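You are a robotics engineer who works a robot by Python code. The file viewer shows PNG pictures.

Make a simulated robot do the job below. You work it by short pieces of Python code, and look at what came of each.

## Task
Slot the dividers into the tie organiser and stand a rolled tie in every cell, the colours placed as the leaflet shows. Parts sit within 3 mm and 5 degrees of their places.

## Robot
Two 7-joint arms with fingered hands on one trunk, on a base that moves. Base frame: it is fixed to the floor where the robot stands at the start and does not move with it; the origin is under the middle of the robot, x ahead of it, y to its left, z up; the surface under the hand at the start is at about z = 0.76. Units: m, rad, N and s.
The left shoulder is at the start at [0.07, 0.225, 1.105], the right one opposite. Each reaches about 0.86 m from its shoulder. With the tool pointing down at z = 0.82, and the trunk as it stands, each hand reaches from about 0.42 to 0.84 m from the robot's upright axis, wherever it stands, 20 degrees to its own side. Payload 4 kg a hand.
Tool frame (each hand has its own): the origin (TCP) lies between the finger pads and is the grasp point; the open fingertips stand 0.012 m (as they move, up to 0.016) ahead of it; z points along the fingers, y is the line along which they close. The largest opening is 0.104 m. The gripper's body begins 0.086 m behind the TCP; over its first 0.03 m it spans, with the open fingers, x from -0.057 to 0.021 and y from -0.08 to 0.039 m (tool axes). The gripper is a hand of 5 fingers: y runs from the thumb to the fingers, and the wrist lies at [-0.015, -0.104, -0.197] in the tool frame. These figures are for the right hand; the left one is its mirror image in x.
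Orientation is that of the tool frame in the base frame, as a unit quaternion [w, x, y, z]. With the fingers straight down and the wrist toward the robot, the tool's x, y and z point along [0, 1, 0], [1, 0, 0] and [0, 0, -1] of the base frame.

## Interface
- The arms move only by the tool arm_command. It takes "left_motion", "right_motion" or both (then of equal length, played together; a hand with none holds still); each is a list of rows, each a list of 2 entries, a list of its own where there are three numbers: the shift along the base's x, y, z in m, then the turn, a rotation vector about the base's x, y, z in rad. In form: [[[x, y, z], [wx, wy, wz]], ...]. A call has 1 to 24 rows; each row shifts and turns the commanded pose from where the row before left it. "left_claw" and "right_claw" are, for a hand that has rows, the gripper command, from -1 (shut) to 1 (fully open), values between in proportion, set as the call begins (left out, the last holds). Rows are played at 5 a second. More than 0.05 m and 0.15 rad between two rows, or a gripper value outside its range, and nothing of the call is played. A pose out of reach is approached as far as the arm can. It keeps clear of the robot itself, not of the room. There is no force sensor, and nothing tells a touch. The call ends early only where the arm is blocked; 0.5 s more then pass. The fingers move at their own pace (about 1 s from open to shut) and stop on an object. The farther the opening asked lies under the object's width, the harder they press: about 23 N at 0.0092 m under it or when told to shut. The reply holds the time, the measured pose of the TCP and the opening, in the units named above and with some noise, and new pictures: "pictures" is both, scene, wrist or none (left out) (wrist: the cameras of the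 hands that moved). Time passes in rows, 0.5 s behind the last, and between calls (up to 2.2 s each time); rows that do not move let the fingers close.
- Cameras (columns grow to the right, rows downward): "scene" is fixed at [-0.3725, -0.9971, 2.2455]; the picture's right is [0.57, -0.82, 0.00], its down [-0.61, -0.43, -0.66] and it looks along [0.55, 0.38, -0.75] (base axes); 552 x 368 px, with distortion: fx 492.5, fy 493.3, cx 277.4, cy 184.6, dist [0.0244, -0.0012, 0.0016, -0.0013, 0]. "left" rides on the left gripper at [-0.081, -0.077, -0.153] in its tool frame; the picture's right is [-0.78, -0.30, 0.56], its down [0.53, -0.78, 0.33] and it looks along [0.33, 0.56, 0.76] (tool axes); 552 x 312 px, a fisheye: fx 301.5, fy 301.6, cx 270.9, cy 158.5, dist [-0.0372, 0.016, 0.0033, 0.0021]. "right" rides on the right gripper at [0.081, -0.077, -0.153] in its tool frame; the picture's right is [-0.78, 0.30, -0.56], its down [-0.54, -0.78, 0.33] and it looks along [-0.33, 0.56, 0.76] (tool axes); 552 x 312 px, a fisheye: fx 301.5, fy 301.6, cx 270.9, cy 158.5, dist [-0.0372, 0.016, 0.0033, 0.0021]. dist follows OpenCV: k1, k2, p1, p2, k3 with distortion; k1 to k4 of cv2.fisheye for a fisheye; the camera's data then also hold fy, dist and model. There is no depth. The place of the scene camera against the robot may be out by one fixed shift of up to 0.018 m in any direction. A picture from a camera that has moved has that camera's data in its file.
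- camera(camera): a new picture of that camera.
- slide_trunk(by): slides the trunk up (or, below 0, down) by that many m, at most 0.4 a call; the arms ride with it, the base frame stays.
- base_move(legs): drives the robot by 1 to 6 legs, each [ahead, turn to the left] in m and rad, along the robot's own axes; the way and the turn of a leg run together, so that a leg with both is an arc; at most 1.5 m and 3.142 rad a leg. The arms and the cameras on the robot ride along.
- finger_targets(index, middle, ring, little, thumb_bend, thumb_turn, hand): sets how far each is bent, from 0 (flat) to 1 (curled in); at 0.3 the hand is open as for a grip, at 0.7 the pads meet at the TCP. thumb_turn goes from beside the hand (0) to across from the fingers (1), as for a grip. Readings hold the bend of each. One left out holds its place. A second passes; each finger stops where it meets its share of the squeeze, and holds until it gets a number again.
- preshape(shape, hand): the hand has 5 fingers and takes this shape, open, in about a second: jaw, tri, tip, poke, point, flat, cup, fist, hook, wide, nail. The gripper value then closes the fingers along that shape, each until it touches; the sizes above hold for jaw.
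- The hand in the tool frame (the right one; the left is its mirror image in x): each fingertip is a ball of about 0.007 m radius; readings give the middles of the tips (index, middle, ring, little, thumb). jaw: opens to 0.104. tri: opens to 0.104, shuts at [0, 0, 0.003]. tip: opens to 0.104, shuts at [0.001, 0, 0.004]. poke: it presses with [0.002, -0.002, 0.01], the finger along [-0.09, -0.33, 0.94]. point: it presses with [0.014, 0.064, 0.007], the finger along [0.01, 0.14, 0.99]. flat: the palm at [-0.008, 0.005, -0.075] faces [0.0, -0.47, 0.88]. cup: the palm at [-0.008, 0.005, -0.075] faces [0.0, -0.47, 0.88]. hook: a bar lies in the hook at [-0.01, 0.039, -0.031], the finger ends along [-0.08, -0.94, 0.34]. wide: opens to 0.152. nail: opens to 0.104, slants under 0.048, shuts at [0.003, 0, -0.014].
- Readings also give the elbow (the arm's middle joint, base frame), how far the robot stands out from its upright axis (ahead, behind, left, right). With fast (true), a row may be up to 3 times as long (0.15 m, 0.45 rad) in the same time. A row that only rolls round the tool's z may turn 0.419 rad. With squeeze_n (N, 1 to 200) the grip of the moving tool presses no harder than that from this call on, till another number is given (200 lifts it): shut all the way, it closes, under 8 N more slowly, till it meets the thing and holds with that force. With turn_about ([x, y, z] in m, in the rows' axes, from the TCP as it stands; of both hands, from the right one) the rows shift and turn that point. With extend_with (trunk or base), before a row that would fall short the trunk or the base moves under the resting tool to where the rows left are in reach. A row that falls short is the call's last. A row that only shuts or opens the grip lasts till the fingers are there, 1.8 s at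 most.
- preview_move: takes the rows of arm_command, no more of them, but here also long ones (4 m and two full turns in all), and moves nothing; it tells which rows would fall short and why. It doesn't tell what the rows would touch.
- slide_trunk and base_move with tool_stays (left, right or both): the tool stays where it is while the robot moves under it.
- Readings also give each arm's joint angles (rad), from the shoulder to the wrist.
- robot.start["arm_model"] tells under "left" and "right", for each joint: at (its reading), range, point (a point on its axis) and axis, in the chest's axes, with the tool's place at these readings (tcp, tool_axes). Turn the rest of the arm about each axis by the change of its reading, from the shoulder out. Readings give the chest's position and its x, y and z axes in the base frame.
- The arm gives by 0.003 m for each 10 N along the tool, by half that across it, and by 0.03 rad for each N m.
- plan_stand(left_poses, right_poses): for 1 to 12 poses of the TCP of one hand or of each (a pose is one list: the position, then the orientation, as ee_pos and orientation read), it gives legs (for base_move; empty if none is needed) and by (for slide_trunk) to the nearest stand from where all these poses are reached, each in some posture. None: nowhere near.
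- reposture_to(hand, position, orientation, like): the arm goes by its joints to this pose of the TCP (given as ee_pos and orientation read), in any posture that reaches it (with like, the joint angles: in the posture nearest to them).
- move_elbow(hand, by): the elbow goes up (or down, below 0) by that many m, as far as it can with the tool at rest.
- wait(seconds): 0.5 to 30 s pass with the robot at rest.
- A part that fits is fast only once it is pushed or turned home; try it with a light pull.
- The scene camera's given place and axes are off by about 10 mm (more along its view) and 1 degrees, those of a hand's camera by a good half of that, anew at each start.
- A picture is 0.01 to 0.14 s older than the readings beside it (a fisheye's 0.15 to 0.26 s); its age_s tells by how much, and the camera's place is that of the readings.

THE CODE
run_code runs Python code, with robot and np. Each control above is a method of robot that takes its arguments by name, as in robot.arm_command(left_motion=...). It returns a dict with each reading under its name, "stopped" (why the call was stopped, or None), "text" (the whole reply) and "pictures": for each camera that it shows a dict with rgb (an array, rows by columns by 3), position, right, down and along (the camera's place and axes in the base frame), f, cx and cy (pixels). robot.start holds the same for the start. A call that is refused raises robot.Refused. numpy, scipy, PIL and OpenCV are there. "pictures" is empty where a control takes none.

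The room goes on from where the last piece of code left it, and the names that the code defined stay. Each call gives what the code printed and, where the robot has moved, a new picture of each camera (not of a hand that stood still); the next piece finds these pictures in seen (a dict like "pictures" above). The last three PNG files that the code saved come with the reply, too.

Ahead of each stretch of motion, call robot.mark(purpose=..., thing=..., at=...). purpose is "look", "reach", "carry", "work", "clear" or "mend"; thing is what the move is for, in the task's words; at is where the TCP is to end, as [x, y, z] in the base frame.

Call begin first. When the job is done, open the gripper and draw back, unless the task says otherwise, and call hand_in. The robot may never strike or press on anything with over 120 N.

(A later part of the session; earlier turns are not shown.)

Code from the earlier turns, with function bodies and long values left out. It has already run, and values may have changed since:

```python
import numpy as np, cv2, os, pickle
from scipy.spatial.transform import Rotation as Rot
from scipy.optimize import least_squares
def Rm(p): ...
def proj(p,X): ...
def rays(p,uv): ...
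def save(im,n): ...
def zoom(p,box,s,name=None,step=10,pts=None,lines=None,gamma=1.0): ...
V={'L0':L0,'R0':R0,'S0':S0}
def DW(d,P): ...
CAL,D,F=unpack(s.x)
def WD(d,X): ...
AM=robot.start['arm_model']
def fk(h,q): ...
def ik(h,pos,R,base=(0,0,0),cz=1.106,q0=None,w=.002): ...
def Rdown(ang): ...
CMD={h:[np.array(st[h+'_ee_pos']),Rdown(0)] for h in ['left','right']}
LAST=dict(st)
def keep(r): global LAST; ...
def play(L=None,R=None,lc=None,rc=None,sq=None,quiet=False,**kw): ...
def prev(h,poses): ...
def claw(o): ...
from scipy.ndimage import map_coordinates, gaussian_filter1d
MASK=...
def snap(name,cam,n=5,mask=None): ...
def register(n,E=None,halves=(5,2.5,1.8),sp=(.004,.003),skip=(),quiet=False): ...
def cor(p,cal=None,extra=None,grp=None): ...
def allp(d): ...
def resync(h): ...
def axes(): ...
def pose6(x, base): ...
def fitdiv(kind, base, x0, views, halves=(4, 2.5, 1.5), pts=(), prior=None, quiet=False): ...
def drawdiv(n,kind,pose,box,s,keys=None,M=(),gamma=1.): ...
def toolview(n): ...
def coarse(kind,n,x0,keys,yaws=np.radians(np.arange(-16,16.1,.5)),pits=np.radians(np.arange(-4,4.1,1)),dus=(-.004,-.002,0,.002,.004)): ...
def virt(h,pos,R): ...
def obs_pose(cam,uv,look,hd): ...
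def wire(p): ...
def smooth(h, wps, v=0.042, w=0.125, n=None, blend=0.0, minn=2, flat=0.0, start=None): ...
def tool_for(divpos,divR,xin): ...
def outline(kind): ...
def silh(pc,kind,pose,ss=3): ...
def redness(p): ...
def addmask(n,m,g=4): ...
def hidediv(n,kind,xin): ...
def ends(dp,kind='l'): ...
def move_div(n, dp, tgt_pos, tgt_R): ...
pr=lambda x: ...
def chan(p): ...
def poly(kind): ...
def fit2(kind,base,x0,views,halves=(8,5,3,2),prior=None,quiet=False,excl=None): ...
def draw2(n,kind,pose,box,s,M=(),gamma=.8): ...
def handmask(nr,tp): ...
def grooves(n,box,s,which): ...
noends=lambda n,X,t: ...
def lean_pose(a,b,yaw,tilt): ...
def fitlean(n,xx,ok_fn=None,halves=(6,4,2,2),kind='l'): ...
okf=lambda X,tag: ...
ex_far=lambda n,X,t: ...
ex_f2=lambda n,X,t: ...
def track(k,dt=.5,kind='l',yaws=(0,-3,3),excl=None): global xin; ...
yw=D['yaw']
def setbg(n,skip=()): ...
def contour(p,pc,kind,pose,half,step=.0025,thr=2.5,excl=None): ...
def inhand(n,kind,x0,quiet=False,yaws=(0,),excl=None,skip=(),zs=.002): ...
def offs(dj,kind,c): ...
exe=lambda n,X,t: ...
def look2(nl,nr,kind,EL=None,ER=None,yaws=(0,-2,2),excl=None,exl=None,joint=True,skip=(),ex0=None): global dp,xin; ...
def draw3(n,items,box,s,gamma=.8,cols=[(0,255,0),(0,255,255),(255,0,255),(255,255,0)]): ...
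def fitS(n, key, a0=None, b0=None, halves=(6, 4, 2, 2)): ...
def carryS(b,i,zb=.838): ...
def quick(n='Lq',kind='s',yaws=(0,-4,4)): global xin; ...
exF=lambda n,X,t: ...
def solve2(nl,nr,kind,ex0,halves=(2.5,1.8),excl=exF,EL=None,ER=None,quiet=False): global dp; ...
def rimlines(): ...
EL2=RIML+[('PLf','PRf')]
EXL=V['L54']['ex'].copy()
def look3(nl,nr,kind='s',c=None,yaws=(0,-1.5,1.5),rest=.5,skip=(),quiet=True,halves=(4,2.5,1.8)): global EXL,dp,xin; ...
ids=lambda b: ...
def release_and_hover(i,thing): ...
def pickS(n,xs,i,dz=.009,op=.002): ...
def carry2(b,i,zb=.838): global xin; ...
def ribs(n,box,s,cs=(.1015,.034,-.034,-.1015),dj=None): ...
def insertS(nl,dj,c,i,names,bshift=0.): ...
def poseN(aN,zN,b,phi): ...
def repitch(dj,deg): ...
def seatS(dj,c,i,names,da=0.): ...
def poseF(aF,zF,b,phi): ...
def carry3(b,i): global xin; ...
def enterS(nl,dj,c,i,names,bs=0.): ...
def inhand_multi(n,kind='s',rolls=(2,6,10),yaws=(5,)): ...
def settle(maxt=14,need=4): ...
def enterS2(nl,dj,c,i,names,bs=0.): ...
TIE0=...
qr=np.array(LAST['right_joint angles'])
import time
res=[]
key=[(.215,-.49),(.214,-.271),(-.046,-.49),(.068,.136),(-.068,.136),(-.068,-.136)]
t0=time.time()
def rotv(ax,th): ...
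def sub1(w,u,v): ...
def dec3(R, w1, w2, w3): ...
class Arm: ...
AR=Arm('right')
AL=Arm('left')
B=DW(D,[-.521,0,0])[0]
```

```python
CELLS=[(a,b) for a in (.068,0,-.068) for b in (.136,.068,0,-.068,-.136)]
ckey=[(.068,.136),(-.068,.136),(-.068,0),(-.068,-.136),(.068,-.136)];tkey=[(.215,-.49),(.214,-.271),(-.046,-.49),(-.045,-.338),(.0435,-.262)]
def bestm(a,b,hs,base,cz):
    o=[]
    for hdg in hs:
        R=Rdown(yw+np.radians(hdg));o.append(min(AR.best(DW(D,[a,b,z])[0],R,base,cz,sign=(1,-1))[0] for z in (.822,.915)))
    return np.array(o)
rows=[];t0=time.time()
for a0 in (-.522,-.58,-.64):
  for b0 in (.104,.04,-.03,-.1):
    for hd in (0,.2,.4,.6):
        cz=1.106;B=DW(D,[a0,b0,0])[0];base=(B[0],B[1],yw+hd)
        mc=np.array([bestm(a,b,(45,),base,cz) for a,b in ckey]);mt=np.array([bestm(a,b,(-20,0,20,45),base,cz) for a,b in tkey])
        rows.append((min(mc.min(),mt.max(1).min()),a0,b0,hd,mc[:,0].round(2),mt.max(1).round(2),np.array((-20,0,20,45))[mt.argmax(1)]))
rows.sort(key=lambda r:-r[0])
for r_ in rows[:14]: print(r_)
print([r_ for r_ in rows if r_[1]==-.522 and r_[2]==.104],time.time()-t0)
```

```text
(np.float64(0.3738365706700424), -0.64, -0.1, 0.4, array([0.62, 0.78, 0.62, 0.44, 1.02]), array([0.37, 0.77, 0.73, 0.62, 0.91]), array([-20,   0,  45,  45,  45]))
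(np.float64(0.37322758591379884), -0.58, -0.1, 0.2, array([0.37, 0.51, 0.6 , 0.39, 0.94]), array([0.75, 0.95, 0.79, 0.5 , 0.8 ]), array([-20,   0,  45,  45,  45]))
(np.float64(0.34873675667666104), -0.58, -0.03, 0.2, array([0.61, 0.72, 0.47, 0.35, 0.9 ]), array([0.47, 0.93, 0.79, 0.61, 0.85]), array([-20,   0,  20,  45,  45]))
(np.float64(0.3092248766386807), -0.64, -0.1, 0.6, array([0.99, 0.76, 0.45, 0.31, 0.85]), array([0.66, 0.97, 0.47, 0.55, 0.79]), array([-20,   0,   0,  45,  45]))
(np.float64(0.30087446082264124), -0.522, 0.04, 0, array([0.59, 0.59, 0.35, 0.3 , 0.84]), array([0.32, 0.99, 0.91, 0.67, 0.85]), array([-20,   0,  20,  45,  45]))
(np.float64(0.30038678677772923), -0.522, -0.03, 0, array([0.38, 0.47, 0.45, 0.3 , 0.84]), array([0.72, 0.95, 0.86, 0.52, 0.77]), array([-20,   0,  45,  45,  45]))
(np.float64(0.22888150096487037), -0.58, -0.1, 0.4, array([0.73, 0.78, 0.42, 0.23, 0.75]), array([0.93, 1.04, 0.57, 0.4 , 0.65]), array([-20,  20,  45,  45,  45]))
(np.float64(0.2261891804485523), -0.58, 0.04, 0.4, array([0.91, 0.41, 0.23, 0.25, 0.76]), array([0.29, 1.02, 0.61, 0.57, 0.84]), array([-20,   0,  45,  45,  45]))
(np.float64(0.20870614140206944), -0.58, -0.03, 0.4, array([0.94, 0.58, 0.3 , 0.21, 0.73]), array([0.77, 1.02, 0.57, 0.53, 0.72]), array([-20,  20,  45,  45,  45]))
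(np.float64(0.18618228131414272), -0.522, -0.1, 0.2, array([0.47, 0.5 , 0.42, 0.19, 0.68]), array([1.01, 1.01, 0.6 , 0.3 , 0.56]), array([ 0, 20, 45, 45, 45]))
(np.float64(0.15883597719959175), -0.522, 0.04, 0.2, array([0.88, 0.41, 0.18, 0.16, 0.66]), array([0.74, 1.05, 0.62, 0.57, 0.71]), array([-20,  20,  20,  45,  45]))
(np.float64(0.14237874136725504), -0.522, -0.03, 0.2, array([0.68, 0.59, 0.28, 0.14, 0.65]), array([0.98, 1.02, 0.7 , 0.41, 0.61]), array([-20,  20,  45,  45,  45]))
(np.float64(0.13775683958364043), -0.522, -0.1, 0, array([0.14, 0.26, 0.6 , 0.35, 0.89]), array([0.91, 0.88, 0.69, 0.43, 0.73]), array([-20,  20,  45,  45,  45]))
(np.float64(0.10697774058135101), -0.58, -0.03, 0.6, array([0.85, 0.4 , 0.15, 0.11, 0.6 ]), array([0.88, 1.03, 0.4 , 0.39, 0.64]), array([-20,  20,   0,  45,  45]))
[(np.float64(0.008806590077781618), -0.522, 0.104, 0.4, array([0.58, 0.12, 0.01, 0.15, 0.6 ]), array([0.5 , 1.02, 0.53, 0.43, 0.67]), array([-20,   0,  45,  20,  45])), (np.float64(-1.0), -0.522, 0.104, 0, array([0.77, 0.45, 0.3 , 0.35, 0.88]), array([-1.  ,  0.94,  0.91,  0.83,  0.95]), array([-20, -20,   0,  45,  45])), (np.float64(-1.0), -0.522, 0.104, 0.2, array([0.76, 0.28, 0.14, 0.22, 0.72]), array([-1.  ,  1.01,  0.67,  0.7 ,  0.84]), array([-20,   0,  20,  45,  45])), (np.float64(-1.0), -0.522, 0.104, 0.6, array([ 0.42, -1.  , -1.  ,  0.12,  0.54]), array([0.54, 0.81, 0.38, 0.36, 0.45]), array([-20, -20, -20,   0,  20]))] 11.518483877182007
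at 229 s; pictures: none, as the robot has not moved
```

```python
rows=[];HS=(-45,-30,-10,10,30,45)
for a0,b0 in ((-.522,.104),(-.55,.105),(-.58,.105),(-.55,.03),(-.58,-.05)):
    for hd in (0,.1,.2,.3,.4):
        cz=1.106;B=DW(D,[a0,b0,0])[0];base=(B[0],B[1],yw+hd)
        mc=np.array([bestm(a,b,(45,),base,cz) for a,b in ckey]);mt=np.array([bestm(a,b,HS,base,cz) for a,b in tkey])
        rows.append((round(min(mc.min(),mt.max(1).min()),2),a0,b0,hd,mc[:,0].round(2),mt.max(1).round(2),np.array(HS)[mt.argmax(1)],mt[0].round(2)))
for r_ in rows: print(*r_)
```

```text
-1.0 -0.522 0.104 0 [0.77 0.45 0.3  0.35 0.88] [-1.    0.93  0.94  0.83  0.95] [-45 -10  10  45  45] [-1. -1. -1. -1. -1. -1.]
-1.0 -0.522 0.104 0.1 [0.87 0.37 0.22 0.28 0.79] [-1.    0.98  0.78  0.79  0.9 ] [-45 -10  10  45  45] [-1. -1. -1. -1. -1. -1.]
0.14 -0.522 0.104 0.2 [0.76 0.28 0.14 0.22 0.72] [0.36 1.03 0.64 0.7  0.84] [-45  10 -45  45  45] [ 0.36  0.33 -1.   -1.   -1.   -1.  ]
0.07 -0.522 0.104 0.3 [0.67 0.2  0.07 0.18 0.65] [0.54 1.03 0.58 0.54 0.8 ] [-45  10  45  45  45] [ 0.54  0.51 -1.   -1.   -1.   -1.  ]
0.01 -0.522 0.104 0.4 [0.58 0.12 0.01 0.15 0.6 ] [0.64 1.04 0.53 0.44 0.67] [-45  10  45  10  45] [ 0.64  0.6   0.31 -1.   -1.   -1.  ]
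-1.0 -0.55 0.105 0 [0.73 0.55 0.4  0.45 1.01] [-1.    0.69  1.    0.89  0.97] [-45 -30 -10  45  30] [-1. -1. -1. -1. -1. -1.]
-1.0 -0.55 0.105 0.1 [0.88 0.46 0.32 0.38 0.92] [-1.    0.87  0.87  0.85  0.96] [-45 -30  10  45  45] [-1. -1. -1. -1. -1. -1.]
-1.0 -0.55 0.105 0.2 [0.88 0.37 0.24 0.32 0.83] [-1.    0.97  0.72  0.75  0.93] [-45 -10 -45  45  45] [-1. -1. -1. -1. -1. -1.]
-1.0 -0.55 0.105 0.3 [0.78 0.28 0.17 0.27 0.77] [-1.    0.99  0.61  0.63  0.9 ] [-45 -10  30  45  45] [-1. -1. -1. -1. -1. -1.]
0.1 -0.55 0.105 0.4 [0.68 0.2  0.1  0.23 0.71] [0.14 1.03 0.59 0.48 0.75] [-45  10  45  10  45] [ 0.14 -1.   -1.   -1.   -1.   -1.  ]
-1.0 -0.58 0.105 0 [0.67 0.66 0.52 0.56 0.99] [-1.   -1.    1.05  0.92  1.01] [-45 -45 -10  30  30] [-1. -1. -1. -1. -1. -1.]
-1.0 -0.58 0.105 0.1 [0.83 0.56 0.43 0.49 1.03] [-1.    0.58  0.96  0.86  1.02] [-45 -30  10  30  30] [-1. -1. -1. -1. -1. -1.]
-1.0 -0.58 0.105 0.2 [0.99 0.47 0.35 0.42 0.97] [-1.    0.78  0.81  0.82  0.95] [-45 -30 -45  30  30] [-1. -1. -1. -1. -1. -1.]
-1.0 -0.58 0.105 0.3 [0.91 0.38 0.27 0.37 0.89] [-1.    0.9   0.66  0.68  0.93] [-45 -10  30  45  45] [-1. -1. -1. -1. -1. -1.]
-1.0 -0.58 0.105 0.4 [0.81 0.3  0.21 0.33 0.83] [-1.    0.99  0.61  0.56  0.81] [-45 -10  30  45  45] [-1. -1. -1. -1. -1. -1.]
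-1.0 -0.55 0.03 0 [0.52 0.65 0.46 0.4  0.96] [-1.    0.82  0.92  0.74  0.96] [-45 -10  30  45  45] [-1. -1. -1. -1. -1. -1.]
0.26 -0.55 0.03 0.1 [0.67 0.61 0.37 0.32 0.86] [0.26 0.95 0.87 0.68 0.88] [-30 -10  30  45  45] [-1.    0.26 -1.   -1.   -1.   -1.  ]
0.25 -0.55 0.03 0.2 [0.83 0.52 0.29 0.25 0.78] [0.55 1.03 0.74 0.64 0.8 ] [-30  10  30  45  45] [ 0.52  0.55  0.38 -1.   -1.   -1.  ]
0.19 -0.55 0.03 0.3 [0.91 0.43 0.21 0.19 0.7 ] [0.69 1.02 0.64 0.6  0.75] [-30  10  45  45  45] [ 0.68  0.69  0.56 -1.   -1.   -1.  ]
0.13 -0.55 0.03 0.4 [0.8  0.34 0.13 0.14 0.63] [0.78 1.02 0.51 0.49 0.7 ] [-30  30  45  45  45] [ 0.78  0.78  0.66  0.21 -1.   -1.  ]
-1.0 -0.58 -0.05 0 [0.18 0.4  0.69 0.53 0.95] [-1.    0.54  0.91  0.71  1.01] [-45 -10  30  45  45] [-1. -1. -1. -1. -1. -1.]
0.28 -0.58 -0.05 0.1 [0.37 0.53 0.6  0.44 1.01] [0.28 0.78 0.86 0.64 0.91] [-30 -10  45  45  45] [-1.    0.28 -1.   -1.   -1.   -1.  ]
0.35 -0.58 -0.05 0.2 [0.55 0.66 0.5  0.35 0.91] [0.59 0.93 0.81 0.57 0.83] [-30 -10  30  45  45] [ 0.51  0.59  0.52 -1.   -1.   -1.  ]
0.28 -0.58 -0.05 0.3 [0.72 0.73 0.41 0.28 0.81] [0.75 1.02 0.68 0.52 0.76] [-30  10  45  45  45] [ 0.7   0.75  0.68  0.41 -1.   -1.  ]
0.21 -0.58 -0.05 0.4 [0.88 0.63 0.33 0.21 0.73] [0.86 1.   0.56 0.49 0.69] [-30  10  45  45  45] [ 0.81  0.86  0.79  0.57 -1.   -1.  ]
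at 229 s; pictures: none, as the robot has not moved
```

```python
save(zoom(V['L76'],np.array([130,0,350,180]),6,gamma=.8,step=20),'a.png')
save(zoom(V['R21'],np.array([190,80,370,280]),6,gamma=.8,step=20),'b.png')
```

```text
at 229 s; pictures: a.png, b.png
```

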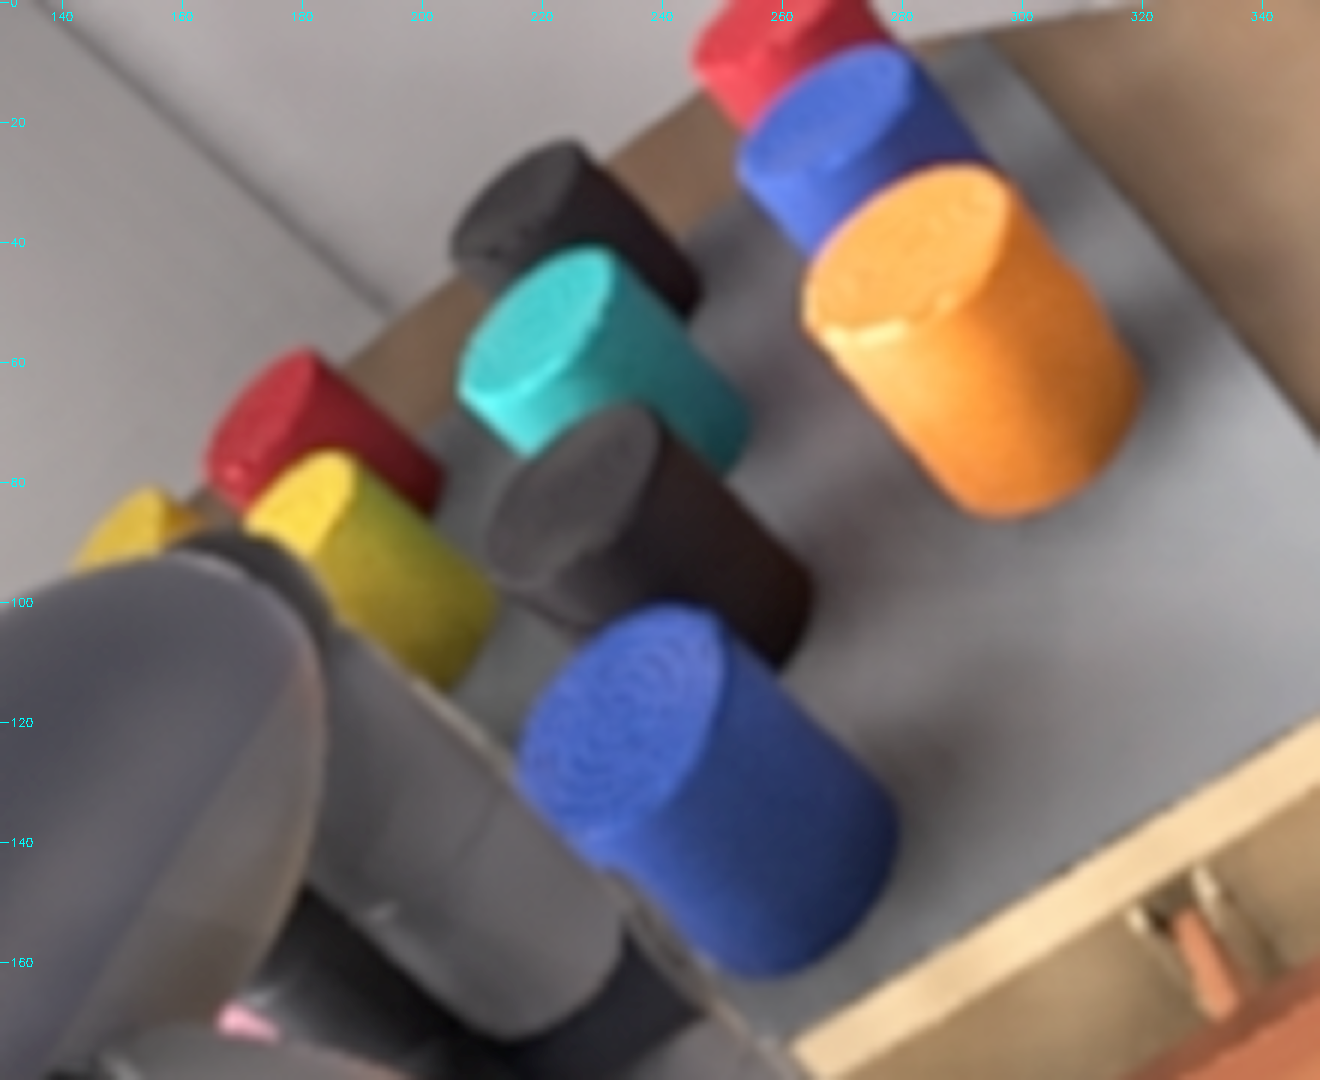

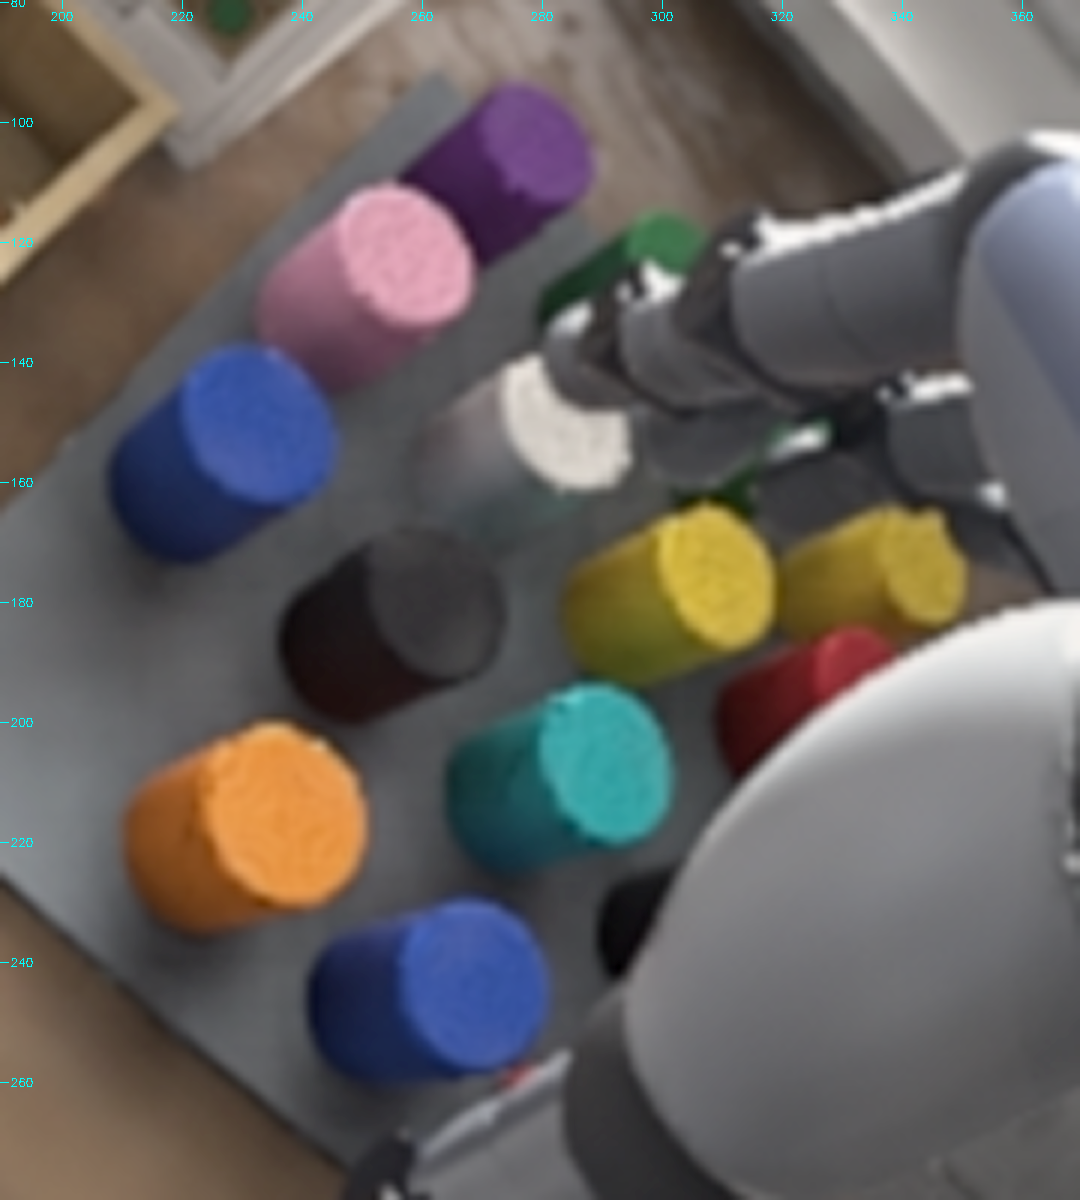

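```python
TR,TH_=.025,.060
def basis(u):
    e1=np.cross([0,1.,0],u);e1/=np.linalg.norm(e1);return e1,np.cross(u,e1)
def tiepts(pc,c,u,r,h,npt=56):
    e1,e2=basis(u);d=pc['position']-c;x,y=d@e1,d@e2;rho=np.hypot(x,y);p0=np.arctan2(y,x);al=np.arccos(min(r/rho,1))
    ph=np.linspace(-np.pi,np.pi,npt,endpoint=False);L=[(p0+f,0.,'far' if abs(f)>al else 'near') for f in ph]
    L+=[(p0+f,1.,'bot') for f in ph if abs(f)<al-.1]
    if al>.3: L+=[(p0+s*al,t,'s%+d'%s) for s in (1,-1) for t in np.linspace(.08,.92,14)]
    return np.array([l[0] for l in L]),np.array([l[1] for l in L]),np.array([l[2] for l in L])
def tieX(c,u,r,h,ph,t):
    e1,e2=basis(u);return c+r*(np.cos(ph)[:,None]*e1+np.sin(ph)[:,None]*e2)-(h*t)[:,None]*u
def cyl_hits(o,X,c,r,h):
    # does the way from o to each X pass through the upright cylinder with top centre c
    s=np.linspace(.5,.995,60);P=o+s[None,:,None]*(X-o)[:,None,:]
    return ((np.hypot(P[...,0]-c[0],P[...,1]-c[1])<r)&(P[...,2]<c[2]+.001)&(P[...,2]>c[2]-h)).any(1)
def tiemeas(p,pc,c,u,r,h,half,others=(),okf=None,thr=2.5):
    ph,t,tag=tiepts(pc,c,u,r,h);X=tieX(c,u,r,h,ph,t);uv=proj(pc,X);side=np.char.startswith(tag,'s')
    tg=proj(pc,tieX(c,u,r,h,ph+1e-3*~side,t+1e-3*side))-uv;tg/=np.linalg.norm(tg,axis=1)[:,None];nr=np.c_[-tg[:,1],tg[:,0]]
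    out=proj(pc,tieX(c,u,r+.0005,h,ph,t))-uv;nr*=np.sign((out*nr).sum(1))[:,None]
    H,W_=p['rgb'].shape[:2];ok=(uv[:,0]>3)&(uv[:,0]<W_-4)&(uv[:,1]>3)&(uv[:,1]<H-4)
    m=p.get('tmask',p.get('hmask',p.get('mask')))
    if m is not None: ok&=~m[np.clip(uv[:,1],0,H-1).astype(int),np.clip(uv[:,0],0,W_-1).astype(int)]
    for oc in others: ok&=~cyl_hits(pc['position'],X,oc,TR+.0025,TH_)
    if okf is not None: ok&=okf(pc,X,tag)
    ph,t,tag,uv,nr,tg=ph[ok],t[ok],tag[ok],uv[ok],nr[ok],tg[ok]
    if not len(ph): return ph,t,uv,nr,tag
    if 'opp' not in p:
        I=p['rgb'].astype(np.float32);p['opp']=np.dstack([I.mean(2)*.8,(I[...,0]-I[...,1])*.9,((I[...,0]+I[...,1])/2-I[...,2])*.9])
    s=np.arange(-half-2,half+2.01,.1);pr=0
    for e in (-.8,0,.8):
        Q=uv[:,None,:]+s[None,:,None]*nr[:,None,:]+e*tg[:,None,:]
        pr=pr+cv2.remap(p['opp'],Q[...,0].astype(np.float32),Q[...,1].astype(np.float32),cv2.INTER_CUBIC,borderMode=cv2.BORDER_REPLICATE)/3
    g=np.linalg.norm(gaussian_filter1d(pr,5,axis=1,order=1)*10,axis=2)
    pk=np.zeros_like(g,bool);pk[:,1:-1]=(g[:,1:-1]>=g[:,:-2])&(g[:,1:-1]>g[:,2:])
    sc=np.where(pk&(np.abs(s)<=half),g*np.exp(-.5*(s/half)**2),0);k=sc.argmax(1);ok=sc[np.arange(len(k)),k]>thr
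    return ph[ok],t[ok],(uv+s[k][:,None]*nr)[ok],nr[ok],tag[ok]
def tiestate(x):
    u=np.array([x[3],x[4],1.]);return x[:3],u/np.linalg.norm(u),x[5],x[6]
WT={'far':.45,'near':.9,'bot':.6,'s+1':.5,'s-1':.5}
def tiefit(views,x0,sd,halves=(6,4,2.5,1.8),others=(),okf=None,xp=None,quiet=True):
    x=np.array(x0,float);xp=x.copy() if xp is None else np.array(xp,float);sd=np.array(sd,float);PC={n:cor(V[n]) for n in views}
    for half in halves:
        M=[(n,)+tiemeas(V[n],PC[n],*tiestate(x),half,others,okf) for n in views];M=[m for m in M if len(m[1])]
        SG=[np.array([WT[t]*max(1,np.sqrt((m[5]==t).sum()/8)) for t in m[5]]) for m in M]
        def f(x,parts=False):
            st=tiestate(x);r=[((proj(PC[n],tieX(*st,ph,t))-uv)*nr).sum(1) for n,ph,t,uv,nr,tag in M]
            if parts: return r
            c=max(.5,half/4);return np.concatenate([e/np.sqrt(np.sqrt(1+(e/c)**2))/sg for e,sg in zip(r,SG)]+[(x-xp)/sd])
        s=least_squares(f,x,x_scale=[.001,.001,.001,.01,.01,.001,.001]);x=s.x
    rr=f(x,True);good=[int((np.abs(e)<.7).sum()) for e in rr];cov=np.sqrt(np.diag(np.linalg.inv(s.jac.T@s.jac)))
    if not quiet:
        for m,e in zip(M,rr): print('  ',m[0],[(str(t),int((m[5]==t).sum()),round(float(np.median(e[m[5]==t])),2)) for t in sorted(set(m[5]))])
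    return x,M,good,cov
def drawT(n,xs,box,s,Ms=(),gamma=.75):
    box=np.array(box);pc=cor(V[n]);c=zoom(pc,box,s,step=20,gamma=gamma);T=lambda q:np.round(((q-box[:2]+.5)*s-.5)*16).astype(np.int32)
    for x in xs:
        st=tiestate(x);ph,t,tag=tiepts(pc,*st);uv=proj(pc,tieX(*st,ph,t))
        cv2.polylines(c,[T(uv[t==0])],True,(0,255,0),1,cv2.LINE_AA,4)
        for k in ('bot','s+1','s-1'):
            if (tag==k).sum()>1: cv2.polylines(c,[T(uv[tag==k])],False,(0,255,0),1,cv2.LINE_AA,4)
    for M in Ms:
        for m in M:
            if m[0]==n:
                for q in m[3]: cv2.circle(c,tuple((T(q)//16).tolist()),1,(255,0,255),-1)
    return c
TP={k:DW(D,[a,b,.8275])[0] for k,(a,b) in TIE0.items()}
for n in ['L73','L74','L76','L78']: V[n]['tmask']=MASK['Lg']
V['R21']['tmask']=MASK['Ro'];V['R52']['tmask']=MASK['Ro'];V['R44']['tmask']=MASK['Ro']
XS=[];MS=[]
for k in ['blue1','orange','teal','black1']:
    x,M,g,cv_=tiefit(['L73','L76','L74','R44'],np.r_[TP[k],0,0,TR,TH_],[.01,.01,.005,1e-4,1e-4,.003,.006],others=[TP[j] for j in TP if j!=k],quiet=False)
    print(k,(WD(D,[x[:3]])[0]*1000).round(1),(x[5:]*1000).round(1),g,(cv_*1000).round(2));XS.append(x);MS.append(M)
save(drawT('L76',XS,[180,0,350,180],6,MS),'a.png');save(drawT('R44',XS,[190,110,340,270],6,MS),'b.png')
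```

```text
L73 [('bot', 17, 0.1), ('far', 22, 0.4), ('near', 17, 0.32), ('s+1', 14, 0.52)]
   L76 [('bot', 13, -0.2), ('far', 15, 0.0), ('near', 11, 0.72), ('s+1', 14, -0.29)]
   L74 [('bot', 19, 0.1), ('far', 21, -0.1), ('near', 16, 0.62), ('s+1', 14, -0.18)]
   R44 [('bot', 25, -0.2), ('far', 29, -0.11), ('near', 27, 0.24), ('s+1', 13, -0.07), ('s-1', 14, -0.02)]
blue1 [  41.6 -262.1  828.6] [24.9 58.3] [57, 41, 57, 105] [0.21 0.26 0.29 0.1  0.1  0.17 0.4 ]
   L73 [('bot', 25, -0.41), ('far', 29, 0.16), ('near', 27, 0.95), ('s+1', 14, 0.72), ('s-1', 14, -0.8)]
   L76 [('bot', 25, 0.01), ('far', 29, -0.14), ('near', 26, -0.65), ('s+1', 14, -0.28), ('s-1', 14, 0.15)]
   L74 [('bot', 25, 0.1), ('far', 29, -0.14), ('near', 24, -0.07), ('s+1', 14, -0.18), ('s-1', 14, 0.05)]
   R44 [('bot', 25, -0.09), ('far', 29, 0.19), ('near', 27, 0.43), ('s+1', 14, -0.12), ('s-1', 14, 0.09)]
orange [ -46.7 -336.9  828.8] [25.5 57.3] [63, 88, 88, 97] [0.1  0.25 0.26 0.1  0.1  0.1  0.39]
   L73 [('bot', 10, 0.07), ('far', 29, 0.17), ('near', 24, 0.5), ('s+1', 13, 0.42), ('s-1', 6, -0.88)]
   L76 [('bot', 9, 0.01), ('far', 29, -0.01), ('near', 26, 0.23), ('s+1', 14, -0.18), ('s-1', 6, 0.17)]
   L74 [('bot', 10, 0.01), ('far', 29, -0.3), ('near', 27, 0.11), ('s+1', 14, -0.43), ('s-1', 6, 0.02)]
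   R44 [('bot', 25, 0.11), ('far', 20, 0.08), ('near', 27, -0.09), ('s+1', 12, -0.2), ('s-1', 14, 0.03)]
teal [  41.  -413.7  828.8] [25.4 57.7] [47, 65, 66, 93] [0.14 0.39 0.3  0.1  0.1  0.12 0.41]
   L73 [('bot', 13, 0.21), ('far', 28, 0.39), ('near', 25, 0.82), ('s+1', 14, 0.73), ('s-1', 7, -0.4)]
   L76 [('bot', 12, -0.09), ('far', 28, -0.01), ('near', 27, 0.03), ('s+1', 14, -0.12), ('s-1', 6, 0.4)]
   L74 [('bot', 13, 0.02), ('far', 29, -0.11), ('near', 27, 0.22), ('s+1', 14, -0.12), ('s-1', 7, 0.2)]
   R44 [('bot', 25, -0.09), ('far', 23, -0.11), ('near', 23, 0.43), ('s+1', 14, 0.0), ('s-1', 13, -0.48)]
black1 [  41.1 -338.   828.1] [25.1 57.1] [48, 66, 70, 82] [0.13 0.33 0.28 0.1  0.1  0.11 0.38]
at 229 s; pictures: a.png, b.png
```

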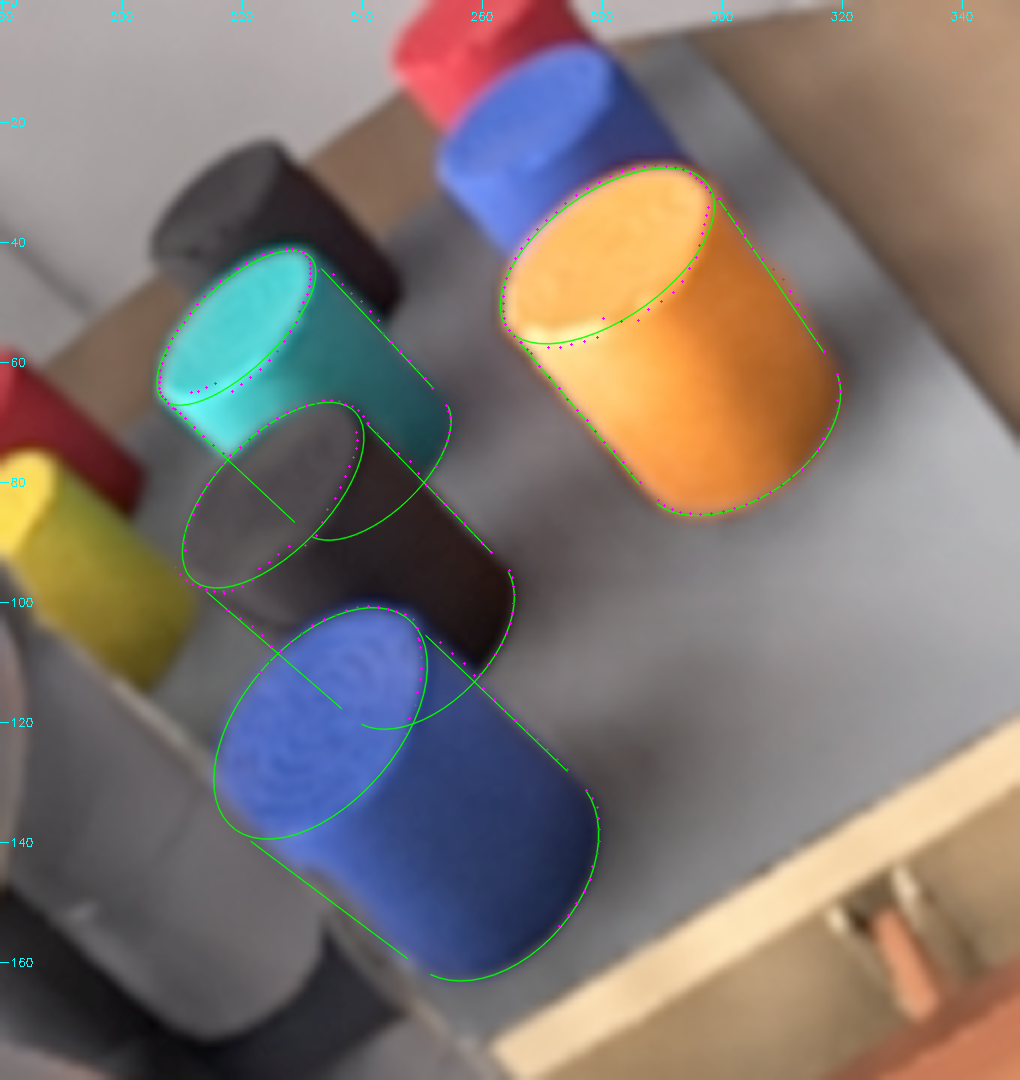

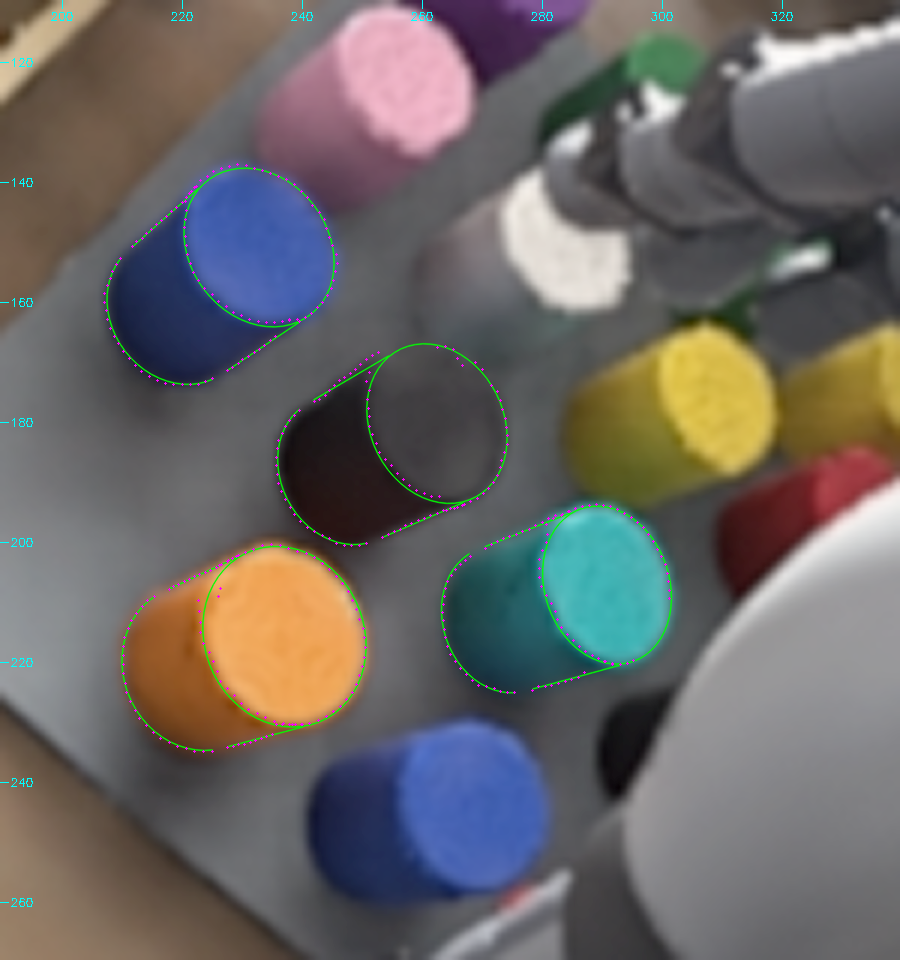

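```python
TR,TH_,ZT=.0252,.0577,.8285
V['S4']['ex']=V['S3'].get('ex',np.zeros(6)) if 'S3' in V else np.zeros(6)
V['S4']['tmask']=np.zeros((368,552),bool)
XT={}
for k in TP:
    x,M,g,cv_=tiefit(['L76','R44','S4'],np.r_[TP[k][:2],ZT,0,0,TR,TH_],[.006,.006,1e-4,1e-4,1e-4,1e-5,1e-5],halves=(3,2,1.5),others=[TP[j] for j in TP if j!=k])
    XT[k]=x;print(k,(WD(D,[x[:3]])[0]*1000).round(1),g,(cv_[:2]*1000).round(2))
for k in TP: TP[k]=XT[k][:3].copy()
save(drawT('S4',list(XT.values()),[270,190,410,310],7),'a.png')
# observer pose
HD1=.25;BASE0=np.array(LAST['robot x, y, heading']);BASE1=(BASE0[0],BASE0[1],yw+HD1)
pt=cor(V[toolview('L78')]);Rct=Rm(pt);pct=pt['position']
def obs_pose(C,target,uv,Rnear):
    d=rays(pt,np.array([uv]))[0];w=target-C;w/=np.linalg.norm(w)
    R=Rot.align_vectors([w],[Rnear@d])[0].as_matrix()@Rnear
    return C-R@pct,R
P_=allp(D);im=V['L72']['rgb'].copy();outs=[]
for C,uv,hdg in [((-.05,.33,1.10),(390,120),-70),((-.06,.32,1.10),(380,110),-90),((-.08,.32,1.10),(400,130),-50)]:
    p_,R_=obs_pose(DW(D,C)[0],DW(D,[0,.02,.82])[0],uv,Rdown(yw+np.radians(hdg)))
    q=dict(pt);q['position']=p_+R_@pct;q['right'],q['down'],q['along']=(R_@Rct).T;q['rgb']=V['L72']['rgb']
    outs.append(zoom(q,np.array([0,0,552,312]),1,lines=rimlines(),step=0,pts=np.array(list(TP.values()))))
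    print(WD(D,[p_]).round(3),'tool z',(np.array(axes())@R_[:,2]).round(2),'wrist',WD(D,[p_+R_@AL.wt]).round(3),AL.best(p_,R_,BASE1,1.106,sign=(1,-1))[:2])
save(np.vstack(outs),'b.png')
```

```text
blue1 [  41.5 -262.2  828.5] [44, 95, 106] [0.16 0.18]
pink [ 129.6 -262.1  828.5] [80, 106] [0.39 0.23]
purple [ 211.4 -271.8  828.5] [74, 103] [0.43 0.23]
orange [ -46.8 -337.   828.6] [79, 97, 104] [0.14 0.2 ]
black1 [  41.  -337.9  828.5] [68, 86, 99] [0.15 0.21]
white [ 129.6 -338.9  828.5] [47, 86] [0.48 0.33]
green1 [ 219.6 -343.7  828.5] [9, 107] [0.55 0.32]
blue2 [ -47.8 -413.6  828.5] [48, 77, 105] [0.17 0.24]
teal [  40.9 -413.9  828.5] [65, 93, 100] [0.16 0.25]
yellow1 [ 128.6 -415.2  828.5] [48, 75, 104] [0.22 0.23]
green2 [ 215.2 -416.7  828.5] [94] [0.77 0.44]
red1 [ -48.3 -489.9  828.5] [27, 107] [0.28 0.38]
black2 [  39.3 -490.5  828.5] [73, 7, 99] [0.23 0.31]
red2 [ 140.8 -490.2  828.5] [69, 25, 108] [0.22 0.29]
yellow2 [ 208.4 -486.9  828.5] [23, 7, 91] [0.4  0.35]
[[0.049 0.242 0.982]] tool z [ 0.03 -0.33 -0.94] wrist [[0.023 0.405 1.133]] (np.float64(0.8433847095882228), array([ 1.3846,  0.442 , -1.1552,  1.2742,  2.0119, -1.1425, -0.7668]))
[[0.046 0.225 0.995]] tool z [ 0.18 -0.26 -0.95] wrist [[0.016 0.378 1.155]] (np.float64(0.8191493940732699), array([ 1.4721,  0.4322, -1.2484,  1.3221,  2.0432, -1.1117, -0.9725]))
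[[0.023 0.25  0.974]] tool z [ 0.   -0.39 -0.92] wrist [[-0.025  0.413  1.12 ]] (np.float64(0.9785879049740149), array([ 1.3034,  0.5772, -1.1236,  1.5217,  1.8587, -0.9972, -0.3625]))
at 229 s; pictures: a.png, b.png
```

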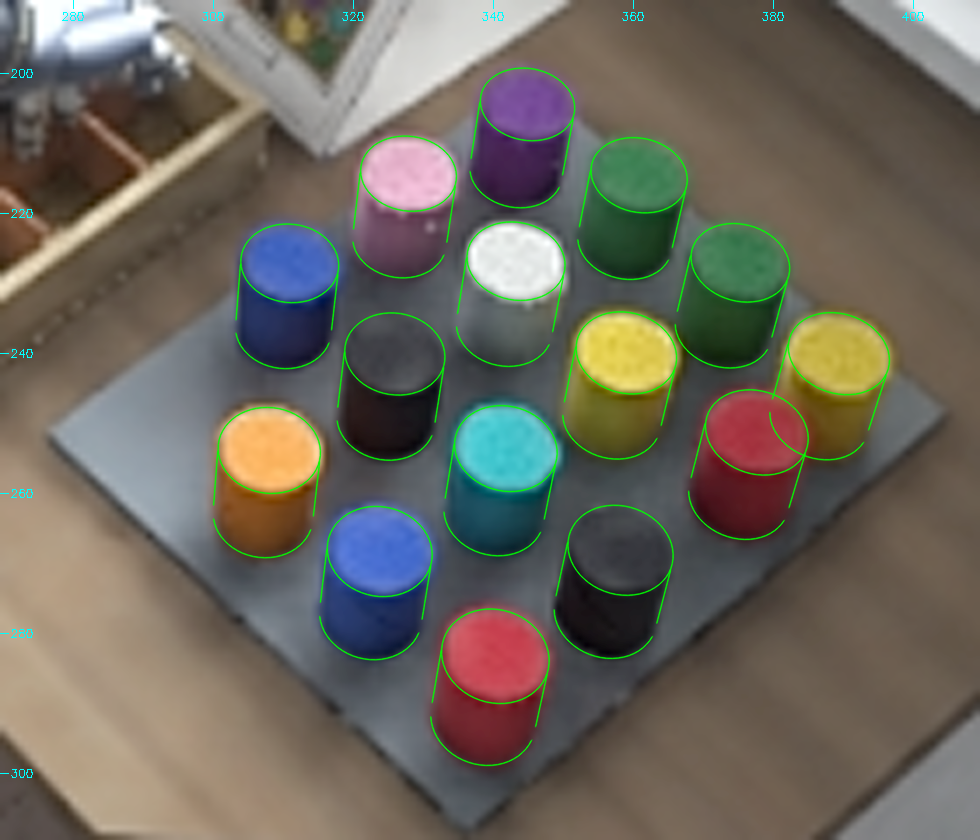

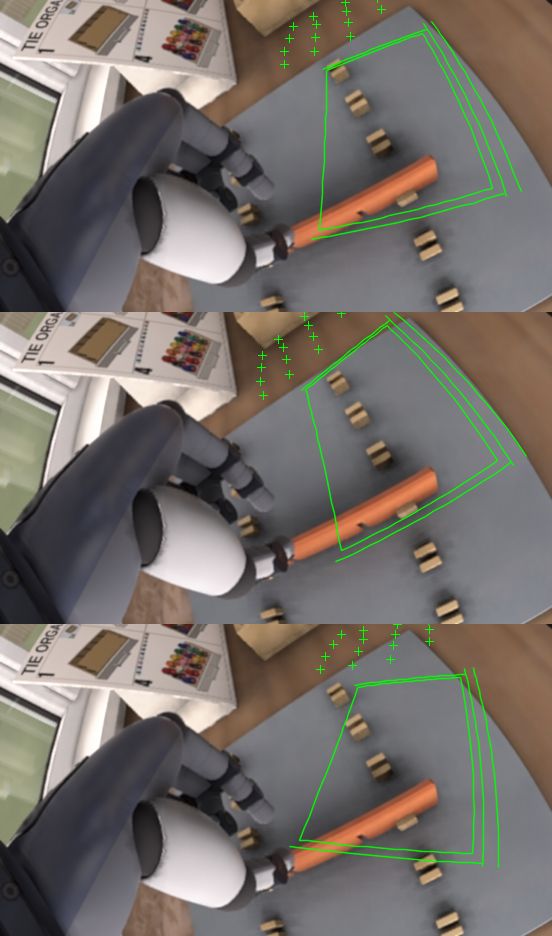

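```python
pO,RO=obs_pose(DW(D,(-.05,.345,1.11))[0],DW(D,[0,.02,.82])[0],(385,128),Rdown(yw+np.radians(-68)))
turn=BASE1[2]-BASE0[2];Rz=Rot.from_rotvec([0,0,-turn]).as_matrix();ax0=np.array([BASE0[0],BASE0[1],0])
pP,RP=ax0+Rz@(pO-ax0),Rz@RO
print(turn,WD(D,[pO,pP]).round(3))
robot.mark(purpose='clear',thing='short divider 4',at=pP.tolist())
play(L=[tuple(CMD['left'])]*2,lc=claw(.019))
f=LAST['left_fingertips'];print(f[0],f[4]);assert f[0][1]>.012 and f[4][1]<-.013
c0,R0=CMD['left']
P=smooth('left',[(c0+[0,0,.05],R0),(pP,RP)],blend=.8,flat=.2);txt=prev('left',P).split('\n')[0];print(len(P),txt);assert 'every row' in txt
play(L=P)
```

```text
0.605976498498651 [[ 0.044  0.253  0.991]
 [ 0.028 -0.096  0.991]]
left D [-0.0004 -0.1048  0.819 ] err mm [ 0.1 -1.6 -0.2] rot mrad [ 5.  1. -4.] open 0.0223 q [ 1.59  0.45 -1.92  1.53  1.84 -0.48 -0.3 ] stopped None t 230.7
[0.0001, 0.0175, 0.0045] [0.0004, -0.0174, 0.0035]
6 every row is in reach
left D [ 0.0278 -0.0959  0.9916] err mm [0.1 0.1 0.2] rot mrad [ 1.  5. -1.] open 0.0223 q [ 1.57  0.48 -1.46  1.24  2.35 -1.05 -0.89] stopped None t 232.4
at 232 s; pictures: scene, left
```

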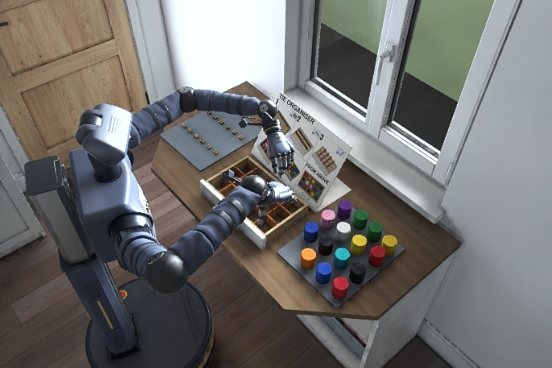

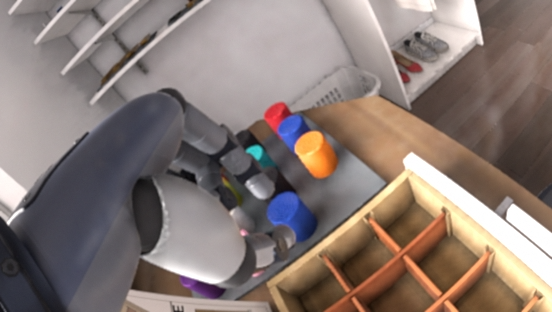

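```python
robot.mark(purpose='reach',thing='rolled ties',at=(TP['blue1']+[0,0,.05]).tolist())
r=keep(robot.base_move(legs=[[0.0,float(turn)]]));print(r['stopped'],r['robot x, y, heading'])
r=keep(robot.preshape(shape='tip',hand='right'));print(r['stopped'],r['right_fingertips'],r['right_opening'])
resync('left');resync('right')
print(WD(D,[CMD['left'][0],CMD['right'][0]]).round(4),LAST['right_joint angles'],WD(D,[LAST['right_elbow'],LAST['left_elbow']]).round(3),LAST['chest position'])
snap('O0','left',n=8,mask='Lo');snap('R53','right',n=8,mask='Ro')
for n,ex in (('O0',EXL),('R53',V['R5']['ex'])):
    V[n]['ex']=np.array(ex);register(n,E=EL2,sp=(.008,.005),halves=(7,5,2.5,1.8))
save(zoom(cor(V['O0']),np.array([250,0,552,280]),4,lines=rimlines(),step=20),'a.png')
save(zoom(cor(V['R53']),np.array([0,0,552,312]),2,lines=rimlines(),step=20),'b.png')
```

```text
None [0.1054, 0.0021, 0.022]
None [[0.0004, 0.0578, 0.0016], [-0.0092, -0.0037, -0.0457], [-0.0263, -0.0071, -0.0536], [-0.0357, -0.0093, -0.055], [-0.0002, -0.0586, 0.0027]] 0.0976
[[ 0.0494  0.2481  0.991 ]
 [-0.0105 -0.0081  1.1058]] [-0.197, 2.258, 0.49, 1.979, 2.241, -0.848, 0.058] [[-0.284 -0.323  1.313]
 [-0.245  0.549  1.108]] [0.1058, -0.0006, 1.107]
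O0 ex [ 5.4  0.4 -0.8 -1.5  0.5 -0.1] sd [2.2 3.8 1.8 1.  0.4 0.8]
O0 [('BLi-BRi', 34, -0.03), ('FLi-FRi', 16, 0.46), ('BLi-FLi', 39, -0.17), ('BLo-FLo', 22, 0.17), ('BRo-FRo', 25, 0.02), ('PLf-PRf', 42, -0.26)]
R53 ex [ 6.6 -0.1  4.1  2.3  7.9 -1. ] sd [6.  6.3 2.3 1.7 2.1 1.1]
R53 [('BLi-BRi', 33, 0.02), ('FLi-FRi', 38, 0.02), ('BLo-FLo', 28, 0.02), ('PLf-PRf', 40, -0.03)]
at 245 s; pictures: scene, right, left, a.png, b.png
```

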